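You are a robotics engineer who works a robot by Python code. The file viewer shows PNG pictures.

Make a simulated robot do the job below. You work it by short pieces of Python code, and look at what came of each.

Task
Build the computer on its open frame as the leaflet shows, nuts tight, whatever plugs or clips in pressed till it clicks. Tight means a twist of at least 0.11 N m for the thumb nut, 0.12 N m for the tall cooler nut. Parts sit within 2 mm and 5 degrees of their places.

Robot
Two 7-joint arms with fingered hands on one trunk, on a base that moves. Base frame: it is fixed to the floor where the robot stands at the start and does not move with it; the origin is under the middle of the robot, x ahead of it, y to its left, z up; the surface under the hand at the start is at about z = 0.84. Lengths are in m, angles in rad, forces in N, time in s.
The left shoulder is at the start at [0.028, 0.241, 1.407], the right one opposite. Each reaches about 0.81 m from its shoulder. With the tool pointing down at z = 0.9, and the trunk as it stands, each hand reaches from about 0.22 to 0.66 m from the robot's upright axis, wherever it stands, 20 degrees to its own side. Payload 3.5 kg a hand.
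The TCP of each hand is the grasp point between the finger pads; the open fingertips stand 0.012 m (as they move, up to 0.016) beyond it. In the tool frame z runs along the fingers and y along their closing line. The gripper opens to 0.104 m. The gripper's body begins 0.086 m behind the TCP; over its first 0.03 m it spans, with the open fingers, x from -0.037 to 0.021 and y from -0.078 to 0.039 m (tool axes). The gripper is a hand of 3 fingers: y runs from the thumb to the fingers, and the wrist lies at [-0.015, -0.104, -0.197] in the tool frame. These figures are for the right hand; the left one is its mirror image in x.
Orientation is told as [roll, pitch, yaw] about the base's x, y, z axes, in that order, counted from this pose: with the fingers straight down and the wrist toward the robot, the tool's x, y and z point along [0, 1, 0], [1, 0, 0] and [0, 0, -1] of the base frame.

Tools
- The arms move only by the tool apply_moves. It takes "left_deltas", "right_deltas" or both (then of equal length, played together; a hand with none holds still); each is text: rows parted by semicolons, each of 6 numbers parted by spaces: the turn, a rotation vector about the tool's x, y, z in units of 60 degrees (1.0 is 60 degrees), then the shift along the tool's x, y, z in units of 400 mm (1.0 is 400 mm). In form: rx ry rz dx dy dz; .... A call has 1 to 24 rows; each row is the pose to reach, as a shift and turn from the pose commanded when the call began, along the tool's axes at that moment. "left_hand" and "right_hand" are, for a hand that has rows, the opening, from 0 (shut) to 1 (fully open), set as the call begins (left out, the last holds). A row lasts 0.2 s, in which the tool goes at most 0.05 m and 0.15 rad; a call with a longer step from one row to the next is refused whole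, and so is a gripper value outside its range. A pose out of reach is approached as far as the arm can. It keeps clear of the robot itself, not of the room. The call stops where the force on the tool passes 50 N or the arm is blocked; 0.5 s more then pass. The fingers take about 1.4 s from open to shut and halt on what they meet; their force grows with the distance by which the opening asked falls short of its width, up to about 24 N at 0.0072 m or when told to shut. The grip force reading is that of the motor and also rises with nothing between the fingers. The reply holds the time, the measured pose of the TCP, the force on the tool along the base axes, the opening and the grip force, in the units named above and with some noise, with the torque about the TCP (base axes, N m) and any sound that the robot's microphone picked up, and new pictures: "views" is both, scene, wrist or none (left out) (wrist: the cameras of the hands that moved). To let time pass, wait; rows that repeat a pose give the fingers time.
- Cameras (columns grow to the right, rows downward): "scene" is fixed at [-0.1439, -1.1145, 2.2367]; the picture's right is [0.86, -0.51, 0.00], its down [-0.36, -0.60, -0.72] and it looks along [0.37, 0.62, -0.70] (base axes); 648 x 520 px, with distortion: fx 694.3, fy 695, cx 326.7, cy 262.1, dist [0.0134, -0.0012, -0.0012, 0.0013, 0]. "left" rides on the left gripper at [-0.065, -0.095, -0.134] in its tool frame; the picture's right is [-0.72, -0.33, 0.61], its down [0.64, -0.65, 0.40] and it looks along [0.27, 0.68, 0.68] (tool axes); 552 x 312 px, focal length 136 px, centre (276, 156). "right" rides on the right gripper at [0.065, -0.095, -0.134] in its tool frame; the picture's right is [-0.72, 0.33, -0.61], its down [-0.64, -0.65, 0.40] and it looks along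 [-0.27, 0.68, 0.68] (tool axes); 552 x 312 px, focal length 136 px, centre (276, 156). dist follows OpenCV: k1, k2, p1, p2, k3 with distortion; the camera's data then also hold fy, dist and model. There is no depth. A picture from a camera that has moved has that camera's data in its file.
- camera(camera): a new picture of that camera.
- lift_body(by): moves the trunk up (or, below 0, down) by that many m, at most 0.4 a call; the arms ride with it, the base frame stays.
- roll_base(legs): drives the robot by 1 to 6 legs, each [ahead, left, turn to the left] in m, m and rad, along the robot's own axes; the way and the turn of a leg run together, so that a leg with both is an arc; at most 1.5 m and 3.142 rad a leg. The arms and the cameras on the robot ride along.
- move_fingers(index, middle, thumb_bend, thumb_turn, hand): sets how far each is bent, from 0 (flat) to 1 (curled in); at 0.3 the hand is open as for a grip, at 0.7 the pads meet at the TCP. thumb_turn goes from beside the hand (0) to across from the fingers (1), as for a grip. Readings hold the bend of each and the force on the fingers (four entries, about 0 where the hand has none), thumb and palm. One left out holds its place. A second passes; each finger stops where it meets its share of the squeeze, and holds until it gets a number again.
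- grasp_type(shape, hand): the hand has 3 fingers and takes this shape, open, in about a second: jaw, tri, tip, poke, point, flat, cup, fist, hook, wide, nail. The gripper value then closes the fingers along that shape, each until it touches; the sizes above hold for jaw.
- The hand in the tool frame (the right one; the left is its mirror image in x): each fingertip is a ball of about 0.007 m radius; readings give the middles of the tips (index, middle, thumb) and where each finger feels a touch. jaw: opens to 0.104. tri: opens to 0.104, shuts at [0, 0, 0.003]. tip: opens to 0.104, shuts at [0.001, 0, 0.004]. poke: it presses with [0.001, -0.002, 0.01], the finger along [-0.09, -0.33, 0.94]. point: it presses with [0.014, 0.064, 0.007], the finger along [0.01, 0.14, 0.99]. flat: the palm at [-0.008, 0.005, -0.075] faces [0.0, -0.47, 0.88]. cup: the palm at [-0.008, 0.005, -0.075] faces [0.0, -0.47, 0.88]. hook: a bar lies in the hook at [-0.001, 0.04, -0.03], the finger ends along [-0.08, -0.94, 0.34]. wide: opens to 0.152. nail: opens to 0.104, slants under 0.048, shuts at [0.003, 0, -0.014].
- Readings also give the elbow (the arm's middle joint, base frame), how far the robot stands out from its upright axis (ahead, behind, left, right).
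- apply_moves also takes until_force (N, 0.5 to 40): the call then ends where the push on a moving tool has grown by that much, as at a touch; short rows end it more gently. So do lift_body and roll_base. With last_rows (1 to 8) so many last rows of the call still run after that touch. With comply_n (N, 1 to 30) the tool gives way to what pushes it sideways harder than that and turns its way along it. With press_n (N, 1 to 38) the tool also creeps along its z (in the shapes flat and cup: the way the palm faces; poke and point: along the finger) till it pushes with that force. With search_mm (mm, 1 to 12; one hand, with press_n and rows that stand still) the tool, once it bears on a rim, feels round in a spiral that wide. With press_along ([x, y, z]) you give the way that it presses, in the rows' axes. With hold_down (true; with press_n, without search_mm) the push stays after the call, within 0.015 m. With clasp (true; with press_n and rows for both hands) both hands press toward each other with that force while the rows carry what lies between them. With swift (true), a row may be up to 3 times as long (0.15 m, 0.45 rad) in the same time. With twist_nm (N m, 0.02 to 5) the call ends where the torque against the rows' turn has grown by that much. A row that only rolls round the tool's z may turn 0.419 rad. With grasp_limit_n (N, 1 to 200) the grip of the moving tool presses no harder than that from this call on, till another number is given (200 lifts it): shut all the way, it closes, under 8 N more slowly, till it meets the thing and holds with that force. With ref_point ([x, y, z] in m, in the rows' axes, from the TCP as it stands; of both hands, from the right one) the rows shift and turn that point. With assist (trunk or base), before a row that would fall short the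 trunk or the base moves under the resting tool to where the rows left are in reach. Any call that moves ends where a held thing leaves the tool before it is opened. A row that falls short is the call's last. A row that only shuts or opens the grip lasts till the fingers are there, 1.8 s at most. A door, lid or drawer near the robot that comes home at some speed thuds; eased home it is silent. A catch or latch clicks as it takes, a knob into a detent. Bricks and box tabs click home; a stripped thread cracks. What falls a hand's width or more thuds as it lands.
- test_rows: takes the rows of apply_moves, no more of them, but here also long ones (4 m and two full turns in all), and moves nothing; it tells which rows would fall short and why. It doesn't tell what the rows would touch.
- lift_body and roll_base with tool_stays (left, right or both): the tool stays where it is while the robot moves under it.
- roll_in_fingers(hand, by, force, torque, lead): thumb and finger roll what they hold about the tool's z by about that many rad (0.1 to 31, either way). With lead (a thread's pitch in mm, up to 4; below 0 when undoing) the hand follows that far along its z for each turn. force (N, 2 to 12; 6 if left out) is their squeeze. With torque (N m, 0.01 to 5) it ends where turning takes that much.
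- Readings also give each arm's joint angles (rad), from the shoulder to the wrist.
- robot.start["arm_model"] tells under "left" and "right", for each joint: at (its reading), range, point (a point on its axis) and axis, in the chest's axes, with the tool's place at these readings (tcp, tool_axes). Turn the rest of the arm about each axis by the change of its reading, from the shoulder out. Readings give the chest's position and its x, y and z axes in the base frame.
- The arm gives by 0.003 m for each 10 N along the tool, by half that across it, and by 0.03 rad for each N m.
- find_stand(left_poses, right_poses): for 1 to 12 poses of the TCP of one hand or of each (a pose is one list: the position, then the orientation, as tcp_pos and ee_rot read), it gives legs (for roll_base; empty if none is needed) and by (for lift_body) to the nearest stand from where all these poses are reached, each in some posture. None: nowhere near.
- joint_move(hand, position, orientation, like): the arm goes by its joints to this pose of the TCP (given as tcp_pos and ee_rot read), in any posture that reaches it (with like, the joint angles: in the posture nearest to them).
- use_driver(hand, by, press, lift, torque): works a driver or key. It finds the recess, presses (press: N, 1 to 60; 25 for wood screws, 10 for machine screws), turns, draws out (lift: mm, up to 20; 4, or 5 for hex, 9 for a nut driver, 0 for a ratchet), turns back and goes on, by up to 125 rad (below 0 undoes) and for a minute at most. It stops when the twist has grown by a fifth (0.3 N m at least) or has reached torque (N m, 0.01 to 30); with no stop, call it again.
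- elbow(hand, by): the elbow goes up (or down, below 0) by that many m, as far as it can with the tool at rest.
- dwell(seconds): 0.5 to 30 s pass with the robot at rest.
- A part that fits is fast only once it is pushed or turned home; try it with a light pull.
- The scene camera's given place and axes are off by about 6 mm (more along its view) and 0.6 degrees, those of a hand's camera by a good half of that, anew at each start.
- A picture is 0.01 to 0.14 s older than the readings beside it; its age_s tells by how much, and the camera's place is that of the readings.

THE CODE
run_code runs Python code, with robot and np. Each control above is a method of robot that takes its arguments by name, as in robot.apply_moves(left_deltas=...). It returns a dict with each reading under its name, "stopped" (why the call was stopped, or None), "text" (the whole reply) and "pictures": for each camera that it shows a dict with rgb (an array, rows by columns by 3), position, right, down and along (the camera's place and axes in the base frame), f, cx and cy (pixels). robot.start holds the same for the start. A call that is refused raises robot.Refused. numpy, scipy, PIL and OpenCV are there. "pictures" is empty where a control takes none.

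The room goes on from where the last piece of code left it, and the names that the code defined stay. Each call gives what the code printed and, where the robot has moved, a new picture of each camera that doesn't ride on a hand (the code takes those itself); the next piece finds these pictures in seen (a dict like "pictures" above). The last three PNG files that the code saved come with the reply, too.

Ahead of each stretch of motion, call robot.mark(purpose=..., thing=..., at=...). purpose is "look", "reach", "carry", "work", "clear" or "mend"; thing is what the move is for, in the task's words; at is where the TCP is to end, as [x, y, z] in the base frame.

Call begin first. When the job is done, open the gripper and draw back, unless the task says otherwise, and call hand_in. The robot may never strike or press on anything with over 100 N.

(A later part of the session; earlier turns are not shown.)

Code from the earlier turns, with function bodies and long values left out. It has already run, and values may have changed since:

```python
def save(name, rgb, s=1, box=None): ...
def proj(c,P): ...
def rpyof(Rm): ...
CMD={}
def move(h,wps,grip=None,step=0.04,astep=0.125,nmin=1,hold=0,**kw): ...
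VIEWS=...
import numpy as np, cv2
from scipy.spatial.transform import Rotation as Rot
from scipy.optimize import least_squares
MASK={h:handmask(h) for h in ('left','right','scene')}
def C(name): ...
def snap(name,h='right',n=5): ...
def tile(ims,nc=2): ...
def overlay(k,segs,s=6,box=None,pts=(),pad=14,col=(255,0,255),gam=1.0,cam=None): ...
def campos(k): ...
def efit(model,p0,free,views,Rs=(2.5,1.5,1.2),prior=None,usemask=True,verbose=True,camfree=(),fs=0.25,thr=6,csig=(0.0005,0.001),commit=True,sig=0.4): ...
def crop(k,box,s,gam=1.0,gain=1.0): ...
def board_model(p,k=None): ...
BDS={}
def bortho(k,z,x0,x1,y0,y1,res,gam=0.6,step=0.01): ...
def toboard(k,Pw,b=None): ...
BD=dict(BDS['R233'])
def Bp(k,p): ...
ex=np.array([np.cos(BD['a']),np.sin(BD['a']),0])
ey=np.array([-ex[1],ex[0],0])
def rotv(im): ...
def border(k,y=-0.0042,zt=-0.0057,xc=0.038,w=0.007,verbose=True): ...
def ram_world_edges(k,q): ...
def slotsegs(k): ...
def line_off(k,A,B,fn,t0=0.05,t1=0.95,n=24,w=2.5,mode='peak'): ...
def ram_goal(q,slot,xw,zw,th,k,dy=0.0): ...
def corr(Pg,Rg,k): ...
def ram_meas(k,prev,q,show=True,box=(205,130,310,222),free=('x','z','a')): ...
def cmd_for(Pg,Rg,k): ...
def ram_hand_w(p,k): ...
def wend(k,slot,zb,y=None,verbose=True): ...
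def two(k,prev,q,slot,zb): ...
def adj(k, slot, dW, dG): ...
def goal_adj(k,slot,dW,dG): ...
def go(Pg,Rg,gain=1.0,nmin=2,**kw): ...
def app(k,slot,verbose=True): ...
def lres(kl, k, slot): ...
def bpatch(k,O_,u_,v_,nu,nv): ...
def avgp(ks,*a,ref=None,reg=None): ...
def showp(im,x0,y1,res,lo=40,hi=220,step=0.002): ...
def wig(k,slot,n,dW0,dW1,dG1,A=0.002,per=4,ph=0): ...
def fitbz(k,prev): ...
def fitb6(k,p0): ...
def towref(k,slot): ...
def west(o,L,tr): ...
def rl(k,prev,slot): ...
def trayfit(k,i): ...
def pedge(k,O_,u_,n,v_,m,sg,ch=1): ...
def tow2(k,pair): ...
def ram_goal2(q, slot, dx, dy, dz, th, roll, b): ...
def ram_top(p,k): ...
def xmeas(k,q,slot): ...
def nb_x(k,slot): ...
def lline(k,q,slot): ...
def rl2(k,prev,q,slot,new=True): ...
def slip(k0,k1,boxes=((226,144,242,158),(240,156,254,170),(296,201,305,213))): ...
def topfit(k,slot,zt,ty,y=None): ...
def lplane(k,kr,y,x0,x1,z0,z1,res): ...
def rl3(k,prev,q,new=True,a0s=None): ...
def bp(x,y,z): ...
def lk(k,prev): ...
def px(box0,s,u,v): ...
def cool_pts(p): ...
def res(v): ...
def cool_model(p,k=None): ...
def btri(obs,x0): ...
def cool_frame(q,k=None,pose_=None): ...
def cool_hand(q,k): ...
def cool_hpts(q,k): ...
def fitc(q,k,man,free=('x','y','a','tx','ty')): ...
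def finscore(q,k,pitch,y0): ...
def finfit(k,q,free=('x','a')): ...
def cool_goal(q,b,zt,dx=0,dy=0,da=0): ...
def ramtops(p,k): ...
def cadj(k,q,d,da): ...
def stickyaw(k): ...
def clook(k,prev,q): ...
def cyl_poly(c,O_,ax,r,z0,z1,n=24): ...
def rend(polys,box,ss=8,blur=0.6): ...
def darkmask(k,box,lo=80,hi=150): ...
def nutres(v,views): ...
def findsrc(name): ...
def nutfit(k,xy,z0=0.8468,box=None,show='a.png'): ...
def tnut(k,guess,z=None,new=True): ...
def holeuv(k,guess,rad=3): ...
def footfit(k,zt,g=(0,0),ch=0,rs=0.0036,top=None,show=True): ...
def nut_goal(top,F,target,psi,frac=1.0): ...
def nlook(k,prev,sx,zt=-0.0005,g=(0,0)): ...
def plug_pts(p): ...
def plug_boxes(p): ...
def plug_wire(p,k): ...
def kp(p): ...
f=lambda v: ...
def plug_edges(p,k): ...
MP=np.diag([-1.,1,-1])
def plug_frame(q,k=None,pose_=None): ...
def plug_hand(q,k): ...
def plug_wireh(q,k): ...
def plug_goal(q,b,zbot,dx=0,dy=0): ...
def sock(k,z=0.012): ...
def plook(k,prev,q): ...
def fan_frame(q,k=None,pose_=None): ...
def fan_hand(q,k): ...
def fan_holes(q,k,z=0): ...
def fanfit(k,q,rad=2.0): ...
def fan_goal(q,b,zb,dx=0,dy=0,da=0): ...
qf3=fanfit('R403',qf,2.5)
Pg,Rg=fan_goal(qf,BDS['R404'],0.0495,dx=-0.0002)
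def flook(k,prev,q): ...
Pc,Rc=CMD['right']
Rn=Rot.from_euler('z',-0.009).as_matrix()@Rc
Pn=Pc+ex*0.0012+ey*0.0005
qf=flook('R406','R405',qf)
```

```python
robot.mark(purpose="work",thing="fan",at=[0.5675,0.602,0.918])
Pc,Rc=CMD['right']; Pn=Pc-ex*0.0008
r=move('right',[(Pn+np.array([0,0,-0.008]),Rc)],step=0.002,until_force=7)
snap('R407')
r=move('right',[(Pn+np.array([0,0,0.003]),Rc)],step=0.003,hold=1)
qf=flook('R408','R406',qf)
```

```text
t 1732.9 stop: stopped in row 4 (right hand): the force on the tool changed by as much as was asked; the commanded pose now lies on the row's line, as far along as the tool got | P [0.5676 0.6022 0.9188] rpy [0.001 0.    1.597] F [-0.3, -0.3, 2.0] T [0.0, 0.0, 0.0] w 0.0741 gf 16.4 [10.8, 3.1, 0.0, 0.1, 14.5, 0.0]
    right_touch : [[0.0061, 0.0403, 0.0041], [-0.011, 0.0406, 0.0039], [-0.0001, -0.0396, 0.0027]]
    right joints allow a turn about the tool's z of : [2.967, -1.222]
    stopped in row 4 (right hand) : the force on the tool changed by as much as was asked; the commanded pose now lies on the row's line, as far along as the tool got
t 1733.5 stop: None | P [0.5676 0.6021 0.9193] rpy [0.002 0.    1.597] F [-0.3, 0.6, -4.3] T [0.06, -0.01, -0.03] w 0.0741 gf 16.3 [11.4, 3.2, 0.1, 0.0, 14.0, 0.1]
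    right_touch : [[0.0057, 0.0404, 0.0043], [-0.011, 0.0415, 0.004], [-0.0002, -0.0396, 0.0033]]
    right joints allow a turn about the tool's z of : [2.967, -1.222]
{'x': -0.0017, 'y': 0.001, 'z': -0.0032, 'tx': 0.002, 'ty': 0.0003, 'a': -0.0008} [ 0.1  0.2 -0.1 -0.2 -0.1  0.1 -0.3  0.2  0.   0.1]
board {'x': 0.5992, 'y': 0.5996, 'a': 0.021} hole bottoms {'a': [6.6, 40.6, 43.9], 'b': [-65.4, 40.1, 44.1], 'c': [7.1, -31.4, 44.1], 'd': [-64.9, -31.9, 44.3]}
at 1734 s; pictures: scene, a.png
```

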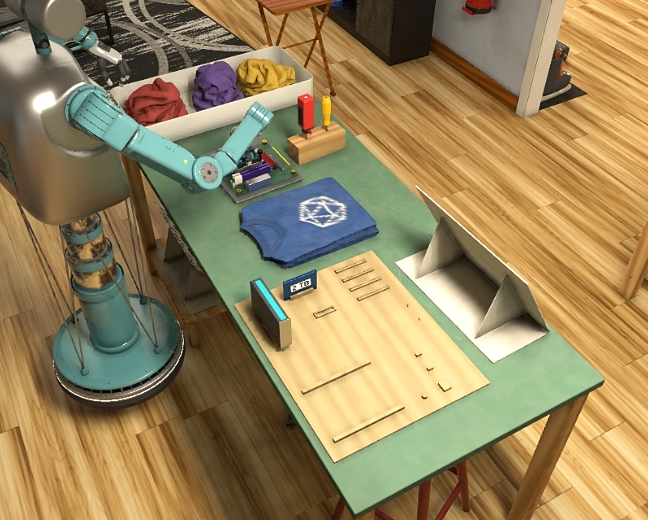

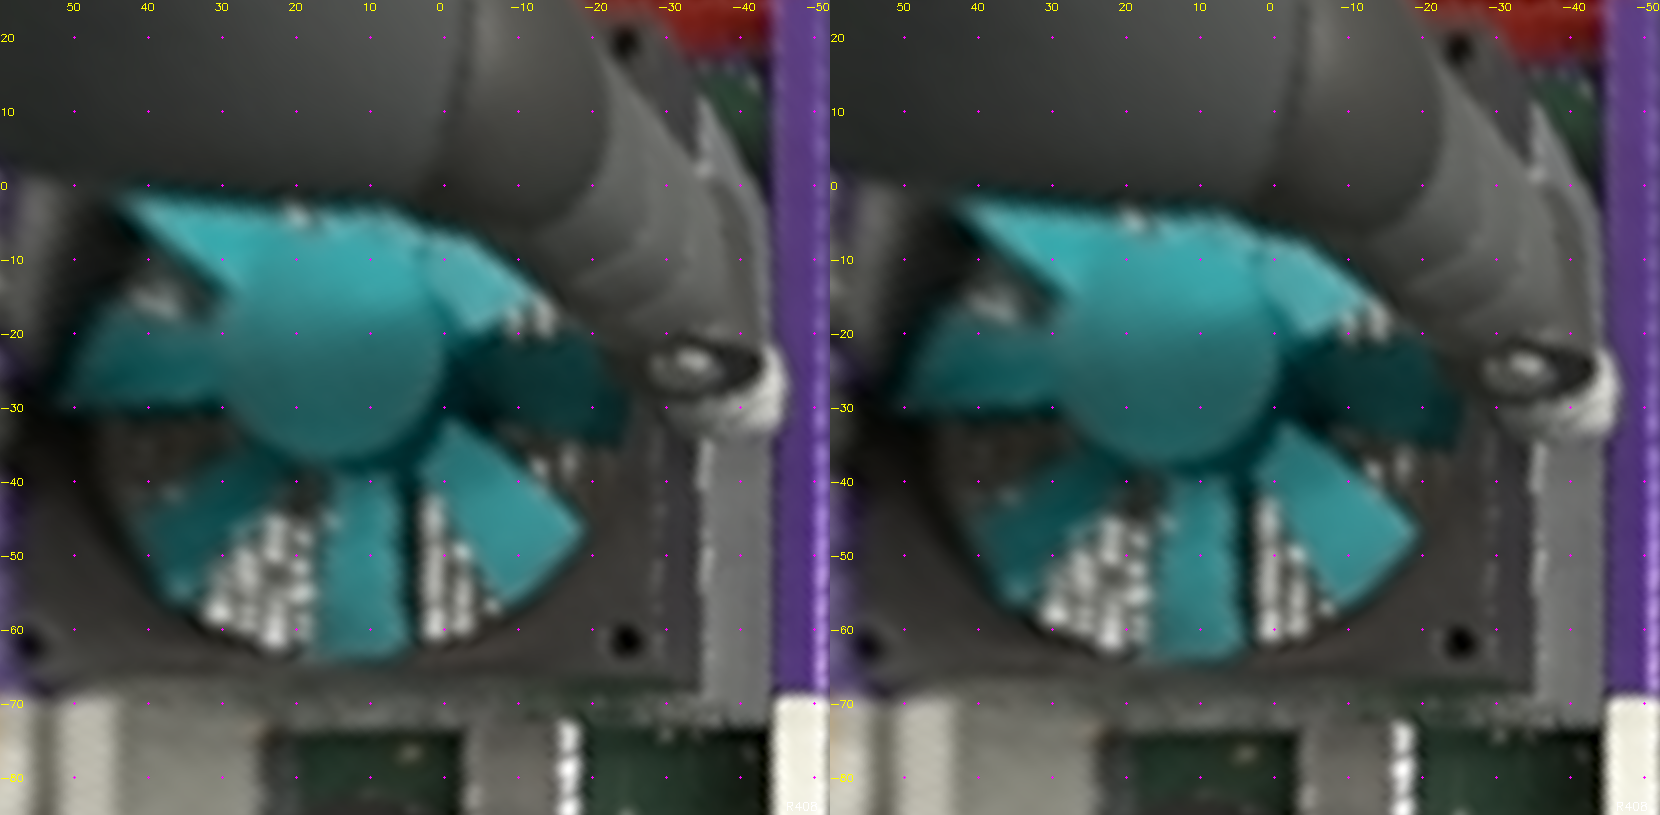

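```python
ims=[]
for k in ['R336','R337','R339','R347','R396','R397','R399','R400']:
    if k in BDS: print(k,(toboard(k,campos(k))*1e3).round(0))
    else: print(k,'no fit',campos(k))
    ims.append(bortho(k,0.0,-0.11,0.05,0.11,0.19,0.0002,gam=0.8))
save('a.png',tile(ims,4))
ims=[]
for k in ['R317','R318','R320','R392','R393','R401']:
    c=C(k); uv=proj(c,np.array([[0.41,0.0345,0.84],[0.525,0.0345,0.84],[0.41,0.0345,0.93],[0.525,0.0345,0.93]]))
    box=(max(0,int(uv[:,0].min()-8)),max(0,int(uv[:,1].min()-8)),min(552,int(uv[:,0].max()+8)),min(312,int(uv[:,1].max()+8)))
    print(k,campos(k).round(3),box)
    s=max(1,int(560/max(box[2]-box[0],box[3]-box[1]))); ims.append(crop(k,box,s,0.8))
save('b.png',tile(ims,3))
```

```text
R336 [-126.  130.  203.]
R337 [-127.  146.  180.]
R339 [-126.  135.  201.]
R347 [-128.   61.  242.]
R396 [-77.   6. 250.]
R397 [-72.   6. 186.]
R399 [-74.   6. 170.]
R400 [-72.   6. 209.]
R317 [ 0.562 -0.14   1.041] (108, 0, 234, 123)
R318 [ 0.574 -0.15   1.016] (151, 0, 259, 114)
R320 [ 0.569 -0.139  1.087] (147, 31, 236, 141)
R392 [ 0.425 -0.145  1.041] (227, 90, 321, 177)
R393 [ 0.424 -0.144  1.017] (233, 78, 333, 173)
R401 [ 0.511 -0.319  1.092] (217, 40, 285, 116)
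at 1734 s; pictures: a.png, b.png
```

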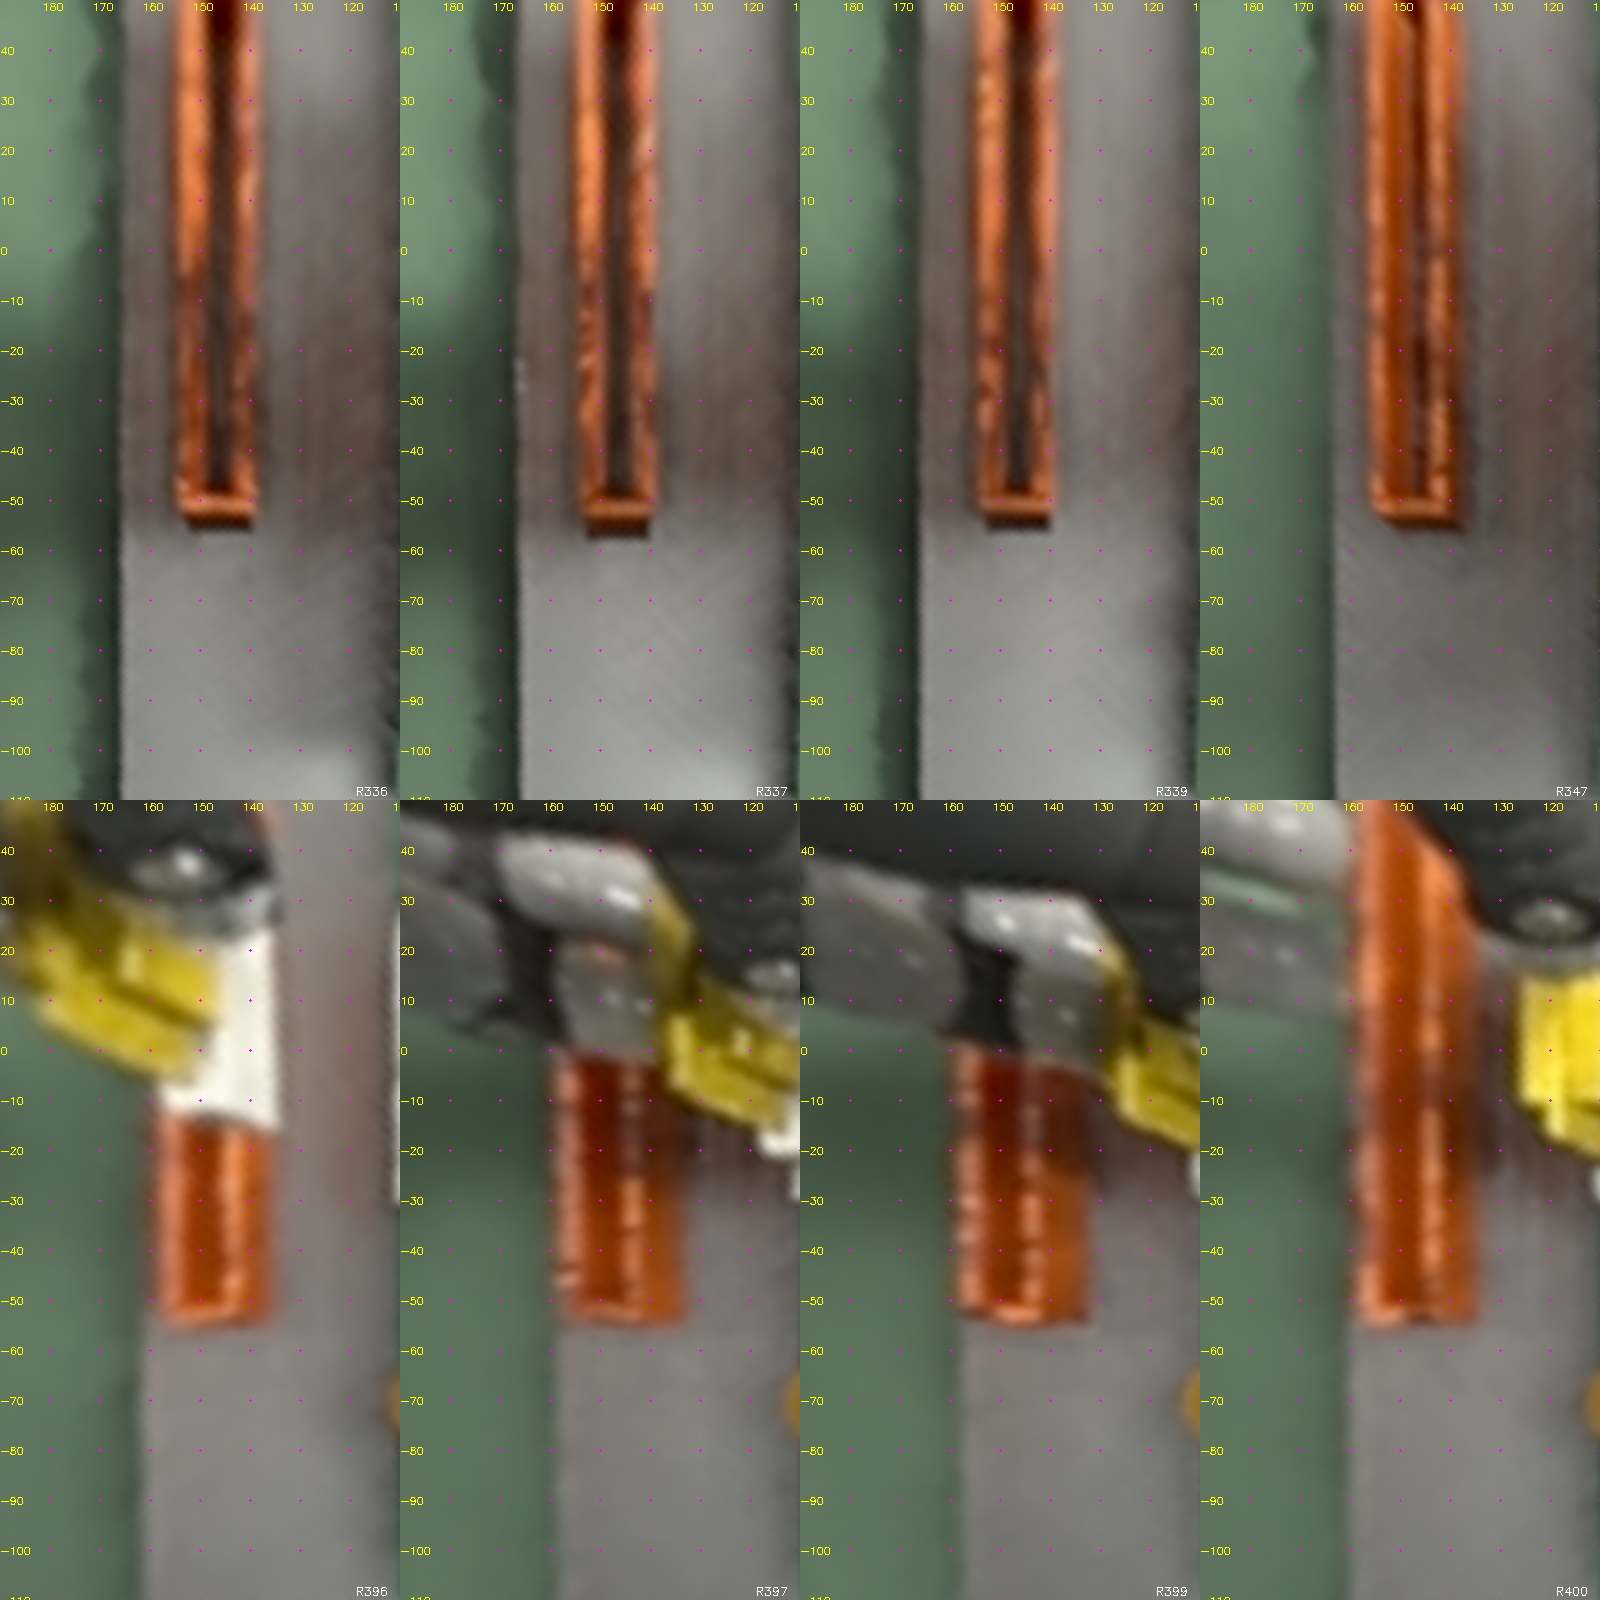

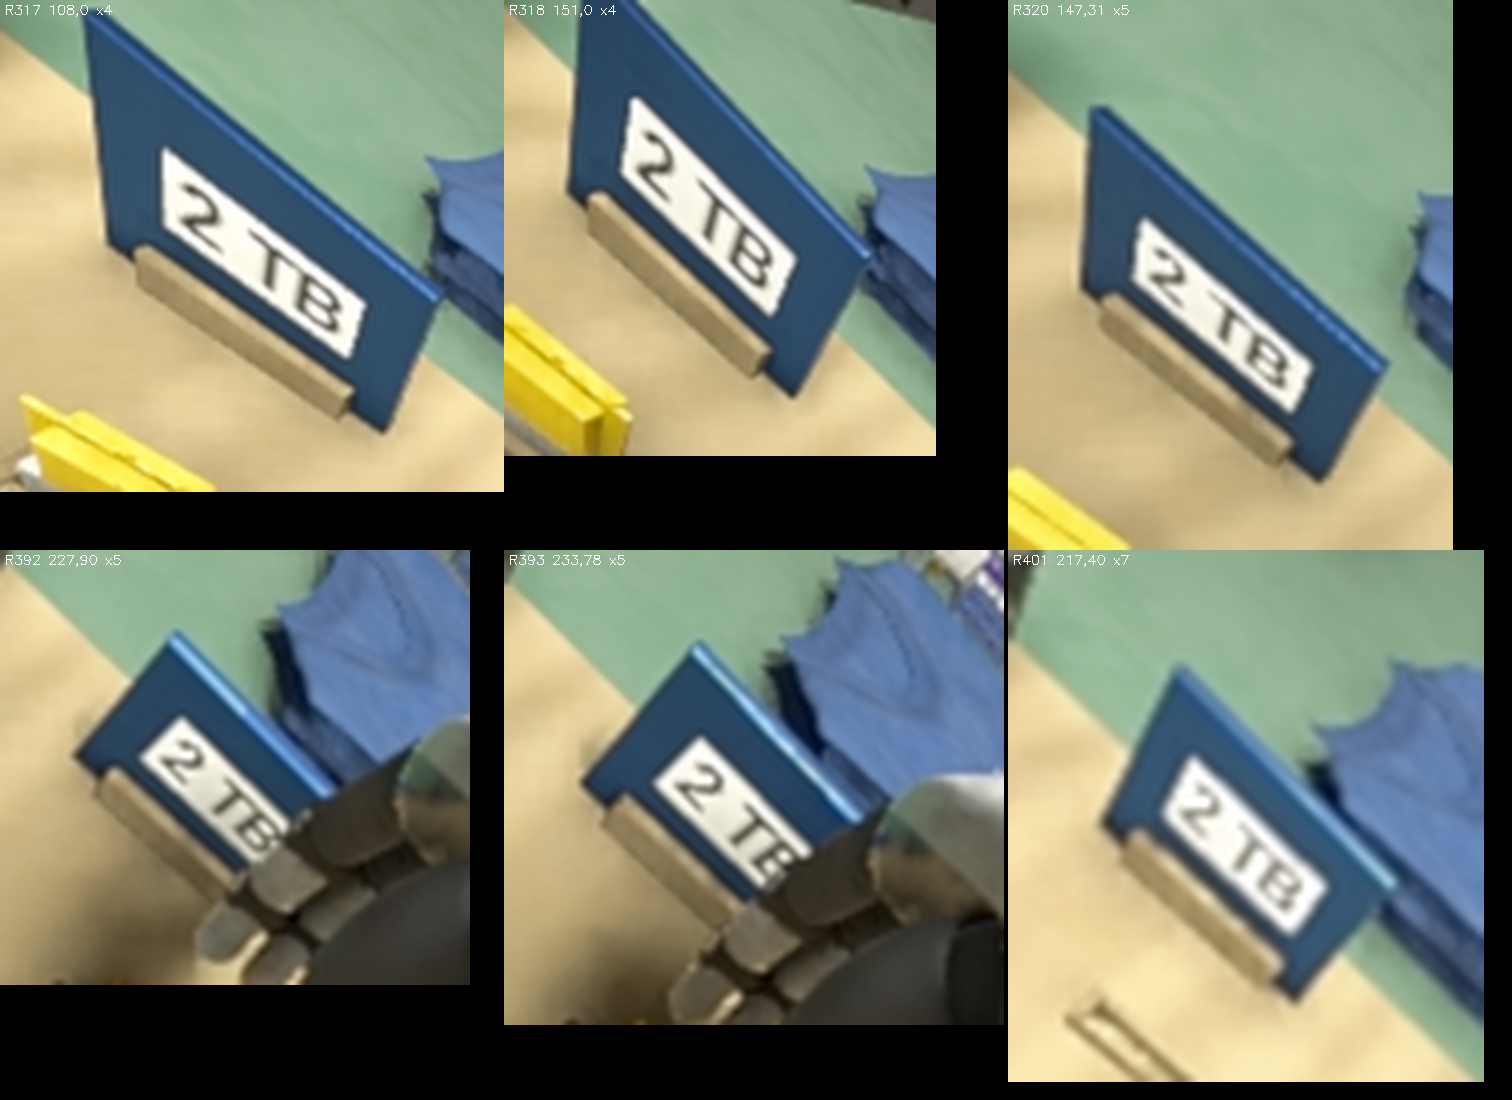

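```python
import os,glob
print(sorted(glob.glob('*.png'))[:80])
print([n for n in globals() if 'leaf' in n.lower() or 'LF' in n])
# which views see the leaflet stand (about x 0.85,y -0.2,z 0.95)?
out=[]
for k,(h,c) in VIEWS.items():
    if h=='scene': continue
    try:
        cc=C(k); P=np.array([0.86,-0.2,0.95]); d=P-np.array(cc['position']); 
        if d@np.array(cc['along'])>0.02:
            u=proj(cc,P)[0]
            if 0<u[0]<552 and 0<u[1]<312: out.append((round(float(np.linalg.norm(d)),3),k,u.round(0).tolist()))
    except Exception as e: pass
print(sorted(out)[:25])
```

```text
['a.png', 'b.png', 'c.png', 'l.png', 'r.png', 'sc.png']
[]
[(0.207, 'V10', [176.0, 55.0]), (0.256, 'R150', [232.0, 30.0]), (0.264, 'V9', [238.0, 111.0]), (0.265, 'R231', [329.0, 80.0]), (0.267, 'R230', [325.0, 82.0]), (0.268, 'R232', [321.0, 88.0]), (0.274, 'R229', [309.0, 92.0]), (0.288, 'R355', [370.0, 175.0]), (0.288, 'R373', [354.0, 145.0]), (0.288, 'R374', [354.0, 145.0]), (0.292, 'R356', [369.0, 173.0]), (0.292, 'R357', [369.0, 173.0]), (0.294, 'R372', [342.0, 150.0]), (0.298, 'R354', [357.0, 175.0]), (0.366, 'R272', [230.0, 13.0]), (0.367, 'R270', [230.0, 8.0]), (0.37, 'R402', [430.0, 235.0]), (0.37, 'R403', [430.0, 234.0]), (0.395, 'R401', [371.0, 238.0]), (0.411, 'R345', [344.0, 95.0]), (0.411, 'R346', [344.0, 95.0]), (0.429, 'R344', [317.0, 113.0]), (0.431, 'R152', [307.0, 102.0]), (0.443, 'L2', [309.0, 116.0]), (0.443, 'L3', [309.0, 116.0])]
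at 1734 s; pictures: none, as the robot has not moved
```

```python
print([k for k in VIEWS if k.startswith('V')])
save('a.png',tile([crop(k,(0,0,552,312),1.6) for k in ['V9','V10','R229','R355']],2))
```

```text
['V4', 'V12', 'V11', 'V10', 'V9']
at 1734 s; pictures: a.png
```

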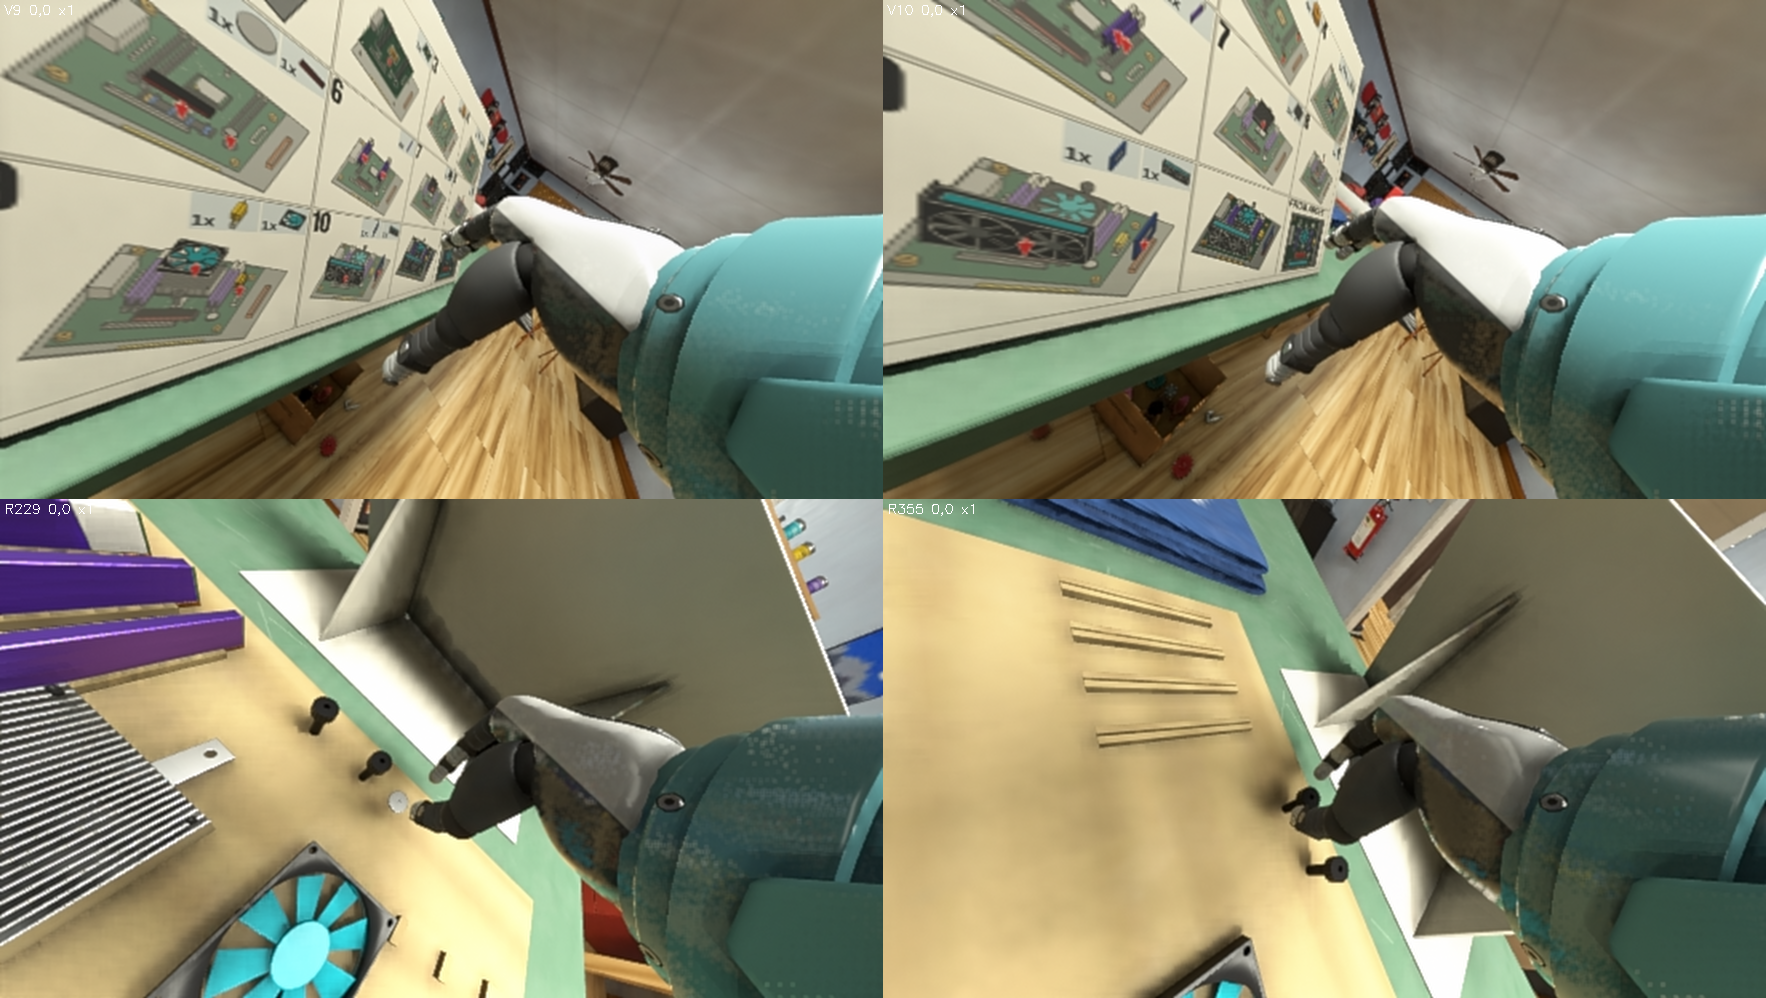

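```python
save('a.png',crop('V10',(0,65,200,195),8))
save('b.png',tile([crop(k,(0,0,552,312),1.6) for k in ['V11','V12']],2))
```

```text
at 1734 s; pictures: a.png, b.png
```

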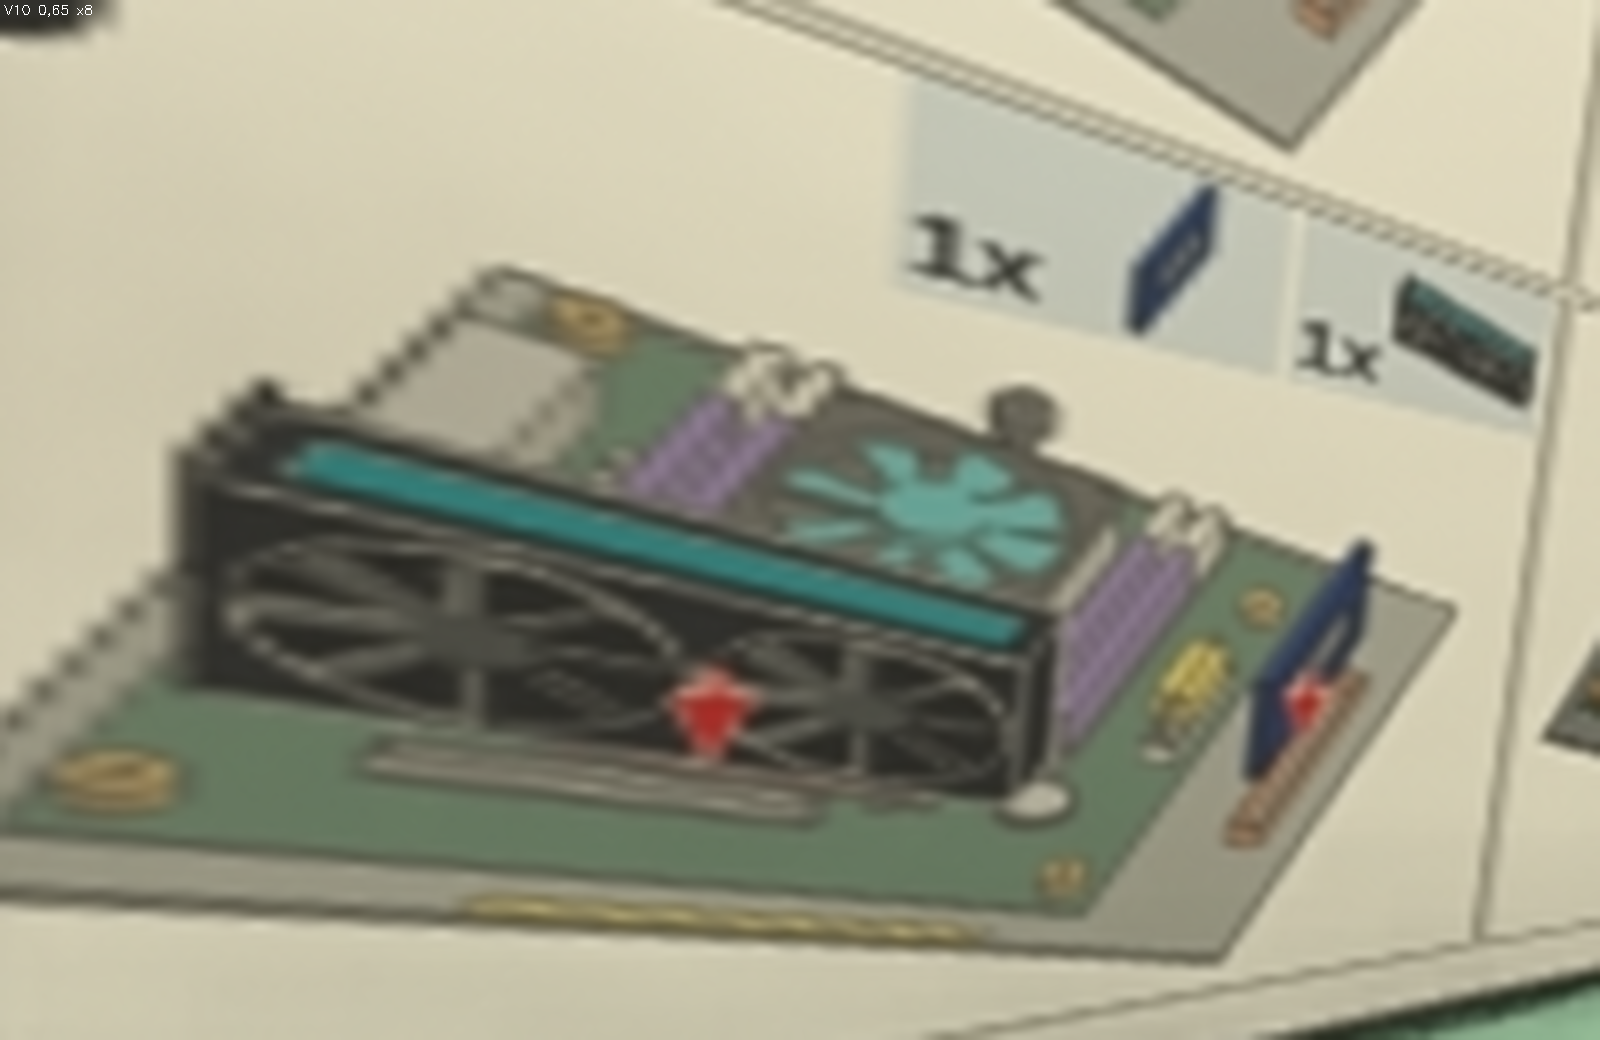

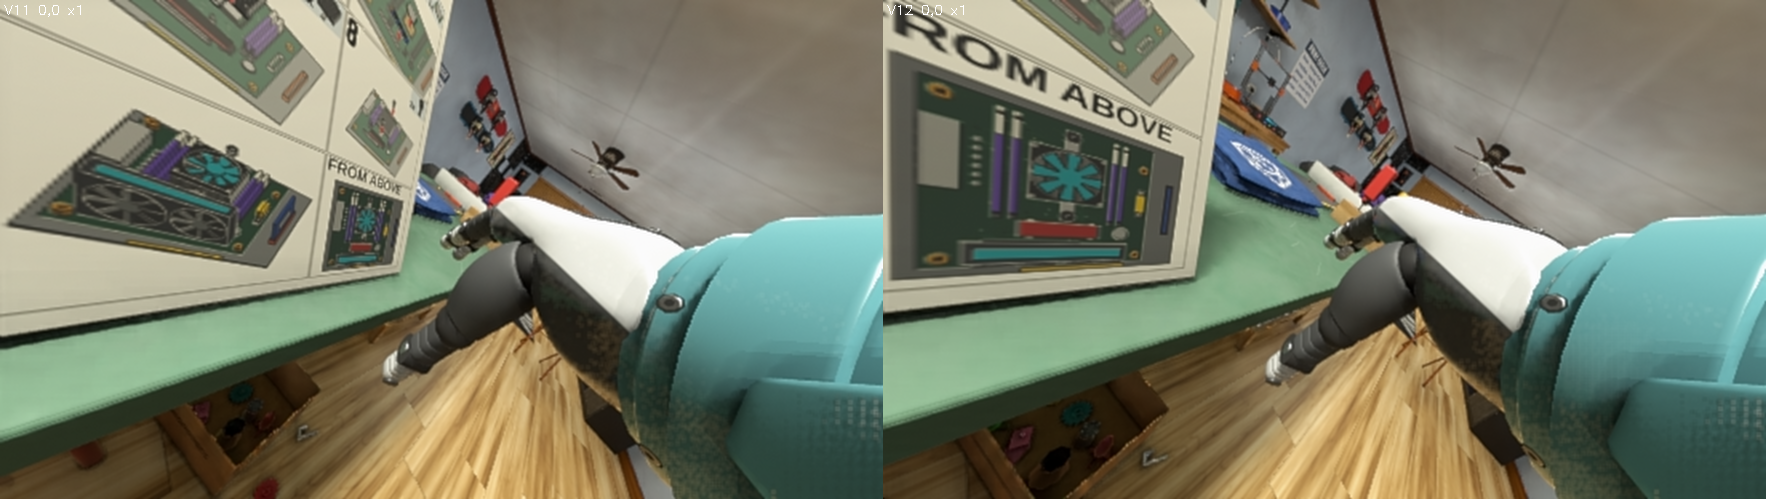

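```python
out=[]
for k,(h,c) in VIEWS.items():
    if h=='scene': continue
    try:
        cc=C(k); P=np.array([0.467,0.04,0.885]); o=np.array(cc['position']); d=P-o
        if o[1]>0.09 and d@np.array(cc['along'])>0.02:
            u=proj(cc,P)[0]
            if 0<u[0]<552 and 0<u[1]<312: 
                zd=d@np.array(cc['along']); area=abs(d[1])/zd**3
                out.append((-round(float(area),2),k,u.round(0).tolist(),o.round(2).tolist()))
    except Exception as e: pass
out=sorted(out); print(out[:14])
ims=[]
for a,k,u,o in out[:12]:
    box=(max(0,int(u[0]-45)),max(0,int(u[1]-45)),min(552,int(u[0]+45)),min(312,int(u[1]+45))); ims.append(crop(k,box,4,0.8))
save('a.png',tile(ims,4))
```

```text
[(-21.94, 'R207', [299.0, 267.0], [0.45, 0.24, 1.07]), (-15.53, 'R17', [141.0, 309.0], [0.42, 0.11, 1.17]), (-15.39, 'R16', [142.0, 308.0], [0.42, 0.11, 1.17]), (-15.32, 'R15', [142.0, 308.0], [0.42, 0.11, 1.17]), (-14.58, 'R14', [143.0, 306.0], [0.42, 0.11, 1.17]), (-12.54, 'R161', [307.0, 169.0], [0.31, 0.15, 0.98]), (-12.48, 'R160', [307.0, 168.0], [0.31, 0.15, 0.98]), (-11.93, 'R36', [424.0, 264.0], [0.65, 0.61, 1.01]), (-11.6, 'R68', [417.0, 261.0], [0.65, 0.59, 1.01]), (-11.47, 'R45', [418.0, 256.0], [0.64, 0.59, 1.01]), (-8.66, 'R271', [353.0, 258.0], [0.71, 0.11, 1.01]), (-8.61, 'R159', [282.0, 184.0], [0.31, 0.18, 1.04]), (-5.69, 'R270', [325.0, 254.0], [0.7, 0.11, 1.06]), (-5.4, 'R272', [324.0, 256.0], [0.71, 0.11, 1.06])]
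at 1734 s; pictures: a.png
```

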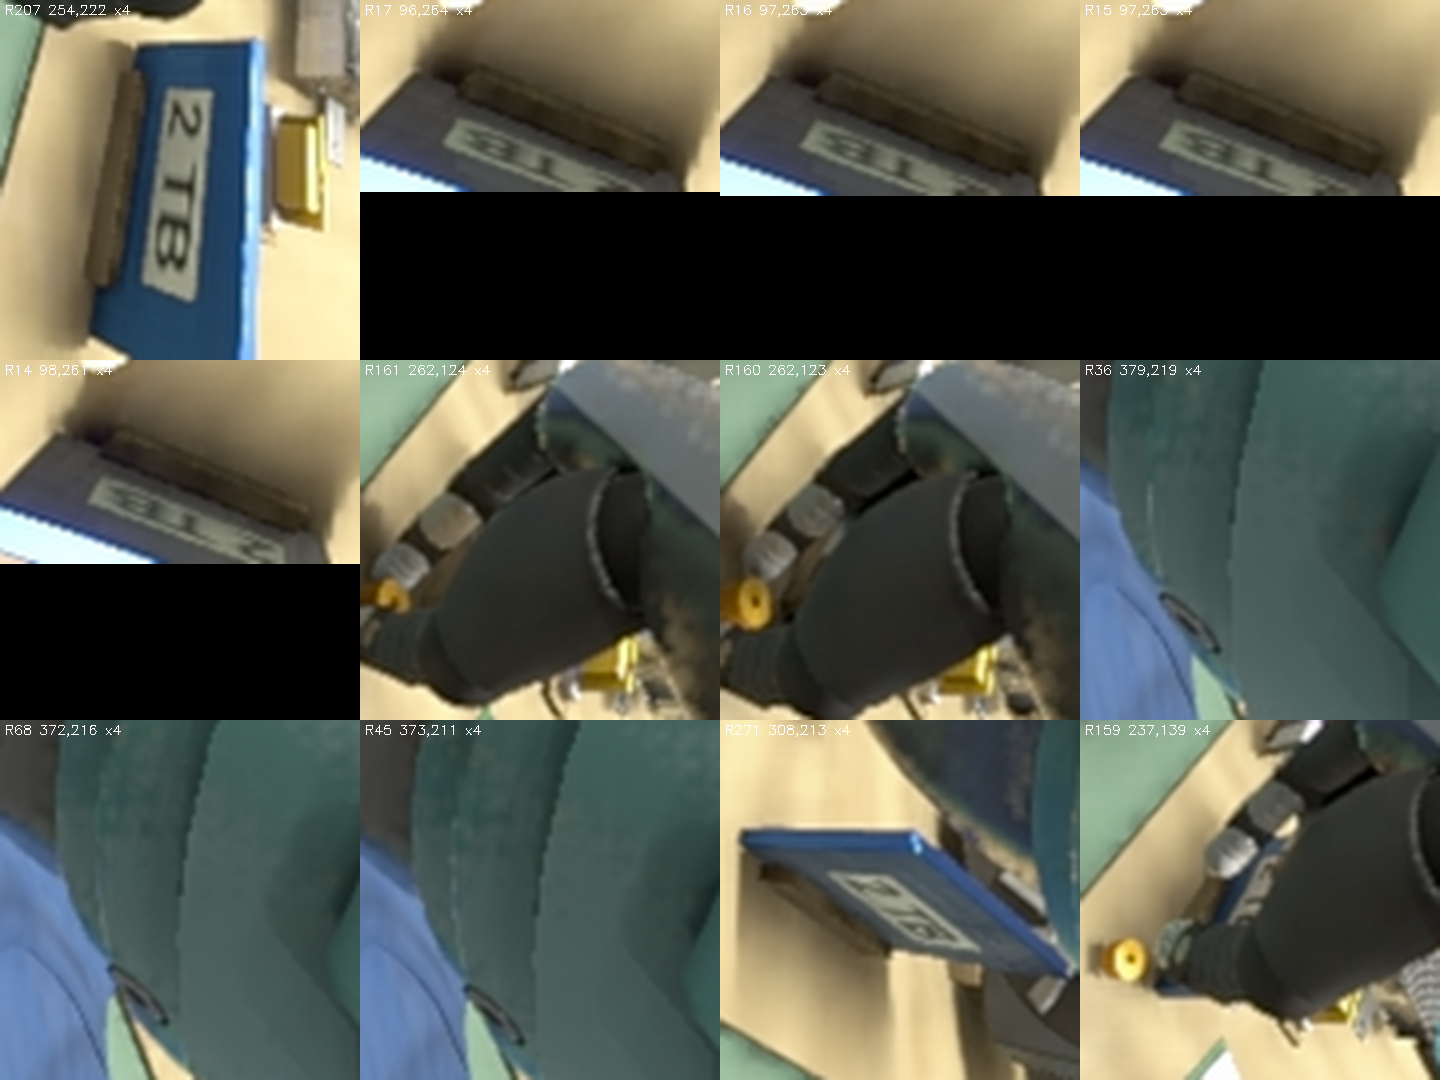

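```python
print(findsrc('box_edges')[-1][1]); print(findsrc('find_edges')[-1][1])
def silh(O_,Rr_,lo,hi,cam,inner=False,m=0.002,pre=''):
    lo=np.array(lo,float); hi=np.array(hi,float); c=Rr_.T@(np.array(cam)-O_); out={}
    for ax in range(3):
        i,j=[a_ for a_ in range(3) if a_!=ax]
        for si in (0,1):
            for sj in (0,1):
                fi=(c[i]>hi[i]) if si else (c[i]<lo[i]); fj=(c[j]>hi[j]) if sj else (c[j]<lo[j])
                if fi!=fj or (inner and fi and fj):
                    a_=np.zeros(3); a_[i]=(lo,hi)[si][i]; a_[j]=(lo,hi)[sj][j]; b_=a_.copy(); mm=min(m,(hi[ax]-lo[ax])*0.2); a_[ax]=lo[ax]+mm; b_[ax]=hi[ax]-mm
                    out[pre+'xyz'[ax]+str(si)+str(sj)]=(O_+Rr_@a_,O_+Rr_@b_)
    return out
def drv_model(p,k):
    e=silh(np.array([p['x'],p['y'],0]),Rot.from_euler('z',p['a']).as_matrix(),(-p['L'],-p['w'],p['zb']),(p['L'],p['w'],p['zt']),campos(k))
    return {n:v for n,v in e.items() if not (n[0]=='x' and n[2]=='0')}
pd_=dict(x=0.467,y=0.038,a=0.0,L=0.05,w=0.0035,zb=0.847,zt=0.918)
vs=['R317','R318','R320','R392','R393','R401','R207','R271']
pd_=efit(drv_model,pd_,['x','y','a','L','w','zb','zt'],vs,Rs=(4,2.5,1.5,1.2),thr=5)
save('a.png',tile([overlay(k,drv_model(pd_,k),420,gam=0.8,pad=8) for k in vs],4))
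```

```text
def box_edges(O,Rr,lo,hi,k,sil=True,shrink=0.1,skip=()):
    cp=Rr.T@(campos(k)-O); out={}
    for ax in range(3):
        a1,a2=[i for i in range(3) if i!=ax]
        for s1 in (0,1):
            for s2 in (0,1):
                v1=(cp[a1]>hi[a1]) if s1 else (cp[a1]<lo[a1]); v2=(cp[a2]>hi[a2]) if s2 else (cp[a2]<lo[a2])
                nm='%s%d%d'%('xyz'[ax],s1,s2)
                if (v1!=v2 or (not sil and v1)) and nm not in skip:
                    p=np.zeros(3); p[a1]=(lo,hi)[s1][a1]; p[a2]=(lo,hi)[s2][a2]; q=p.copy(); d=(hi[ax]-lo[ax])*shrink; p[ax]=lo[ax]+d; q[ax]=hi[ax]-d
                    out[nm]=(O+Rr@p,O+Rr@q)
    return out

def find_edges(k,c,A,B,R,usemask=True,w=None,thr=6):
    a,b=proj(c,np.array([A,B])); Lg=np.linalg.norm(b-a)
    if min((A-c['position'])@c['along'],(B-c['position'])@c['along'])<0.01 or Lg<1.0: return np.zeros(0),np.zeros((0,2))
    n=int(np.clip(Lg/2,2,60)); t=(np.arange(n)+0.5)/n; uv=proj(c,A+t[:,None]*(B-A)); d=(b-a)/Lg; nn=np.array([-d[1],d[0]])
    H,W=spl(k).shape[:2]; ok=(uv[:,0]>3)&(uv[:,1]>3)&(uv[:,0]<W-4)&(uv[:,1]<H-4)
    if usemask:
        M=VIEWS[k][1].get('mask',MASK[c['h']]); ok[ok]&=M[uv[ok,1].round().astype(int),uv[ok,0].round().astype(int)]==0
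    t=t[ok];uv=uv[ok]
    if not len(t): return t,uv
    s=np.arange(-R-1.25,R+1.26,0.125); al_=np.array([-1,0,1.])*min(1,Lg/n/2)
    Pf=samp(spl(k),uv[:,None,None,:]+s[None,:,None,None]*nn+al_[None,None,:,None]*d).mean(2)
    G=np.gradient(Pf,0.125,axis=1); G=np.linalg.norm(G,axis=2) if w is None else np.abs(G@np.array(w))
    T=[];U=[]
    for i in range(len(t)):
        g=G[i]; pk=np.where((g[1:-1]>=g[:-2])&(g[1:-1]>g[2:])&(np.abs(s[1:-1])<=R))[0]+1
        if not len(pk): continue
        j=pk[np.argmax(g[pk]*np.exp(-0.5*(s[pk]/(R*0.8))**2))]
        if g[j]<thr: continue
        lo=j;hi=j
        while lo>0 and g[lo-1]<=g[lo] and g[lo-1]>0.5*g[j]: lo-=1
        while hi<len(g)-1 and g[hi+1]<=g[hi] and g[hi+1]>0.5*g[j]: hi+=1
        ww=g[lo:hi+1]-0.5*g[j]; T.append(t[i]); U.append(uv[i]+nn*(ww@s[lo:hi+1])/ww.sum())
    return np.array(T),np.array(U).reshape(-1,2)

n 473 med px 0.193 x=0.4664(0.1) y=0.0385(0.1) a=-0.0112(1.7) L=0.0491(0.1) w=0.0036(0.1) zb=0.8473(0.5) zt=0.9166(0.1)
at 1734 s; pictures: a.png
```

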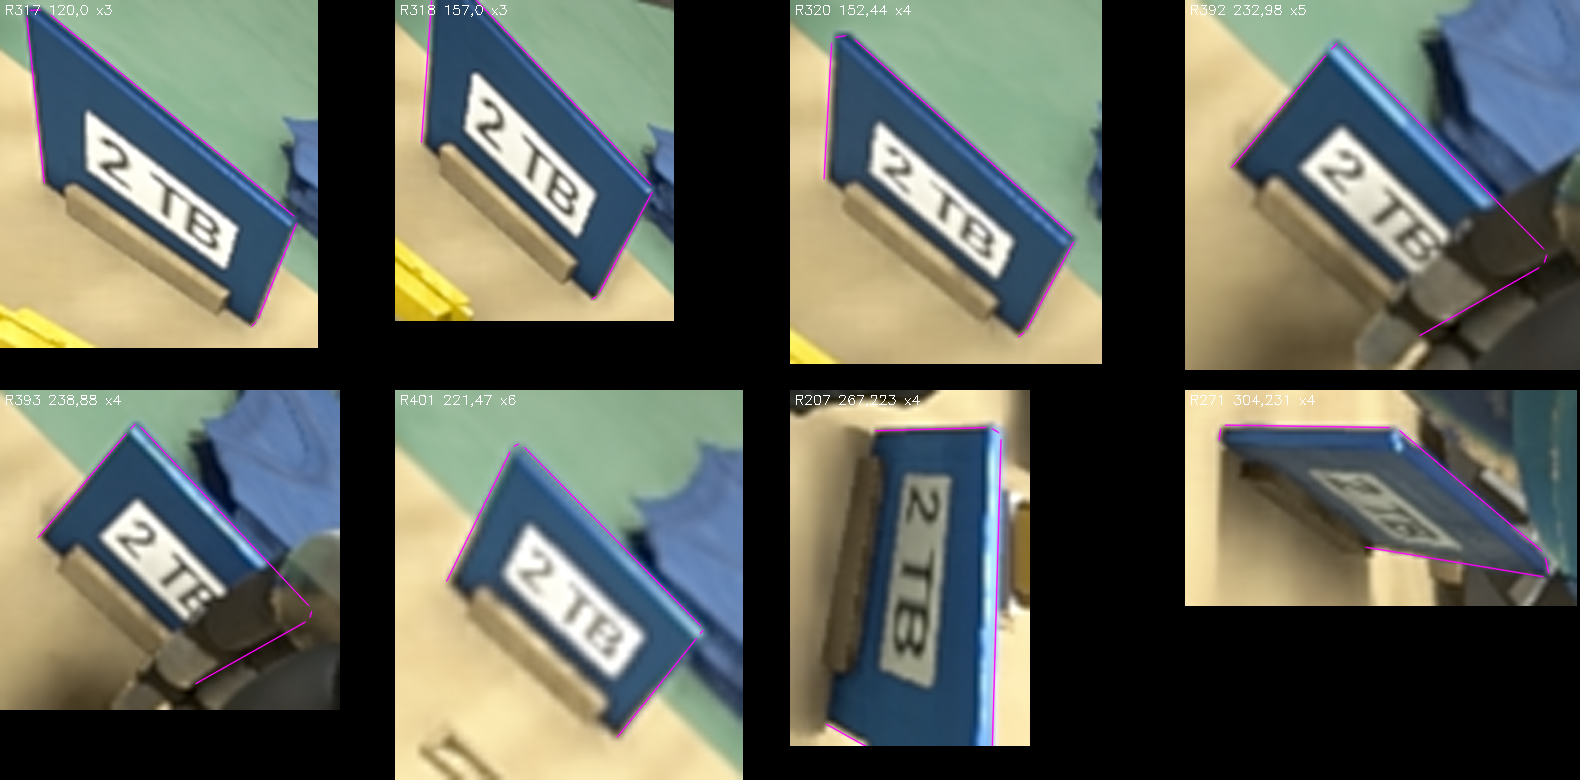

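```python
def slot_model(p,k):
    b=BDS[k]; O_=np.array([b['x'],b['y'],b['z']]); Rb=Rot.from_euler('z',b['a']).as_matrix()
    O2=O_+Rb@np.array([p['x'],p['y'],0]); R2=Rb@Rot.from_euler('z',p['a']).as_matrix()
    e=silh(O2,R2,(-p['L'],-p['w'],p['zt']-0.003),(p['L'],p['w'],p['zt']),campos(k))
    return e
ims=[]
cand=[]
for k in BDS:
    if k in VIEWS and VIEWS[k][0]=='right' and k[1:].isdigit() and int(k[1:])>200:
        cp=toboard(k,campos(k)); 
        try:
            uv=proj(C(k),np.array([Bp(k,(x,0.146,0.0)) for x in (-0.055,0.055)]))
            if (uv>3).all() and (uv[:,0]<549).all() and (uv[:,1]<309).all():
                M=VIEWS[k][1].get('mask',MASK['right'])
                if all(M[int(u[1]),int(u[0])]==0 for u in uv): cand.append((-float(np.linalg.norm(uv[0]-uv[1]).round(1)),k,(cp*1e3).round(0).tolist()))
        except Exception as e: pass
cand=sorted(cand); print(cand[:30])
for k in ['R336','R337','R347','R400']+[c[1] for c in cand[:8]]:
    ims.append(overlay(k,{},440,pts=[Bp(k,(x,y,0.003)) for x in (-0.056,0.056) for y in (0.136,0.157)],pad=8,gam=0.8))
save('a.png',tile(ims,4))
```

```text
[(-119.1, 'R371', [-56.0, 72.0, 216.0]), (-91.3, 'R210', [-115.0, 72.0, 138.0]), (-90.5, 'R211', [-117.0, 70.0, 136.0]), (-88.5, 'R212', [-117.0, 45.0, 181.0]), (-88.3, 'R209', [-116.0, 70.0, 147.0]), (-79.0, 'R316', [-134.0, 5.0, 184.0]), (-76.2, 'R315', [-135.0, 4.0, 193.0]), (-75.9, 'R352', [-126.0, 68.0, 173.0]), (-75.4, 'R349', [-123.0, 69.0, 187.0]), (-74.8, 'R351', [-127.0, 68.0, 177.0]), (-74.4, 'R350', [-125.0, 69.0, 185.0]), (-73.6, 'R348', [-126.0, 67.0, 187.0]), (-70.5, 'R353', [-125.0, 68.0, 213.0]), (-70.1, 'R208', [-130.0, 61.0, 207.0]), (-66.1, 'R347', [-128.0, 61.0, 242.0]), (-64.9, 'R342', [-122.0, 127.0, 183.0]), (-62.8, 'R340', [-125.0, 125.0,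 194.0]), (-62.6, 'R341', [-126.0, 128.0, 189.0]), (-62.3, 'R338', [-126.0, 138.0, 178.0]), (-61.2, 'R336', [-126.0, 130.0, 203.0]), (-61.0, 'R337', [-127.0, 146.0, 180.0]), (-61.0, 'R339', [-126.0, 135.0, 201.0]), (-58.2, 'R227', [-4.0, -91.0, 151.0]), (-57.3, 'R361', [-64.0, -64.0, 189.0]), (-56.0, 'R360', [-65.0, -64.0, 198.0]), (-55.6, 'R359', [-64.0, -66.0, 201.0]), (-51.8, 'R358', [-59.0, -73.0, 237.0]), (-44.6, 'R391', [-193.0, 49.0, 192.0]), (-39.3, 'R269', [-103.0, -159.0, 218.0])]
at 1734 s; pictures: a.png
```

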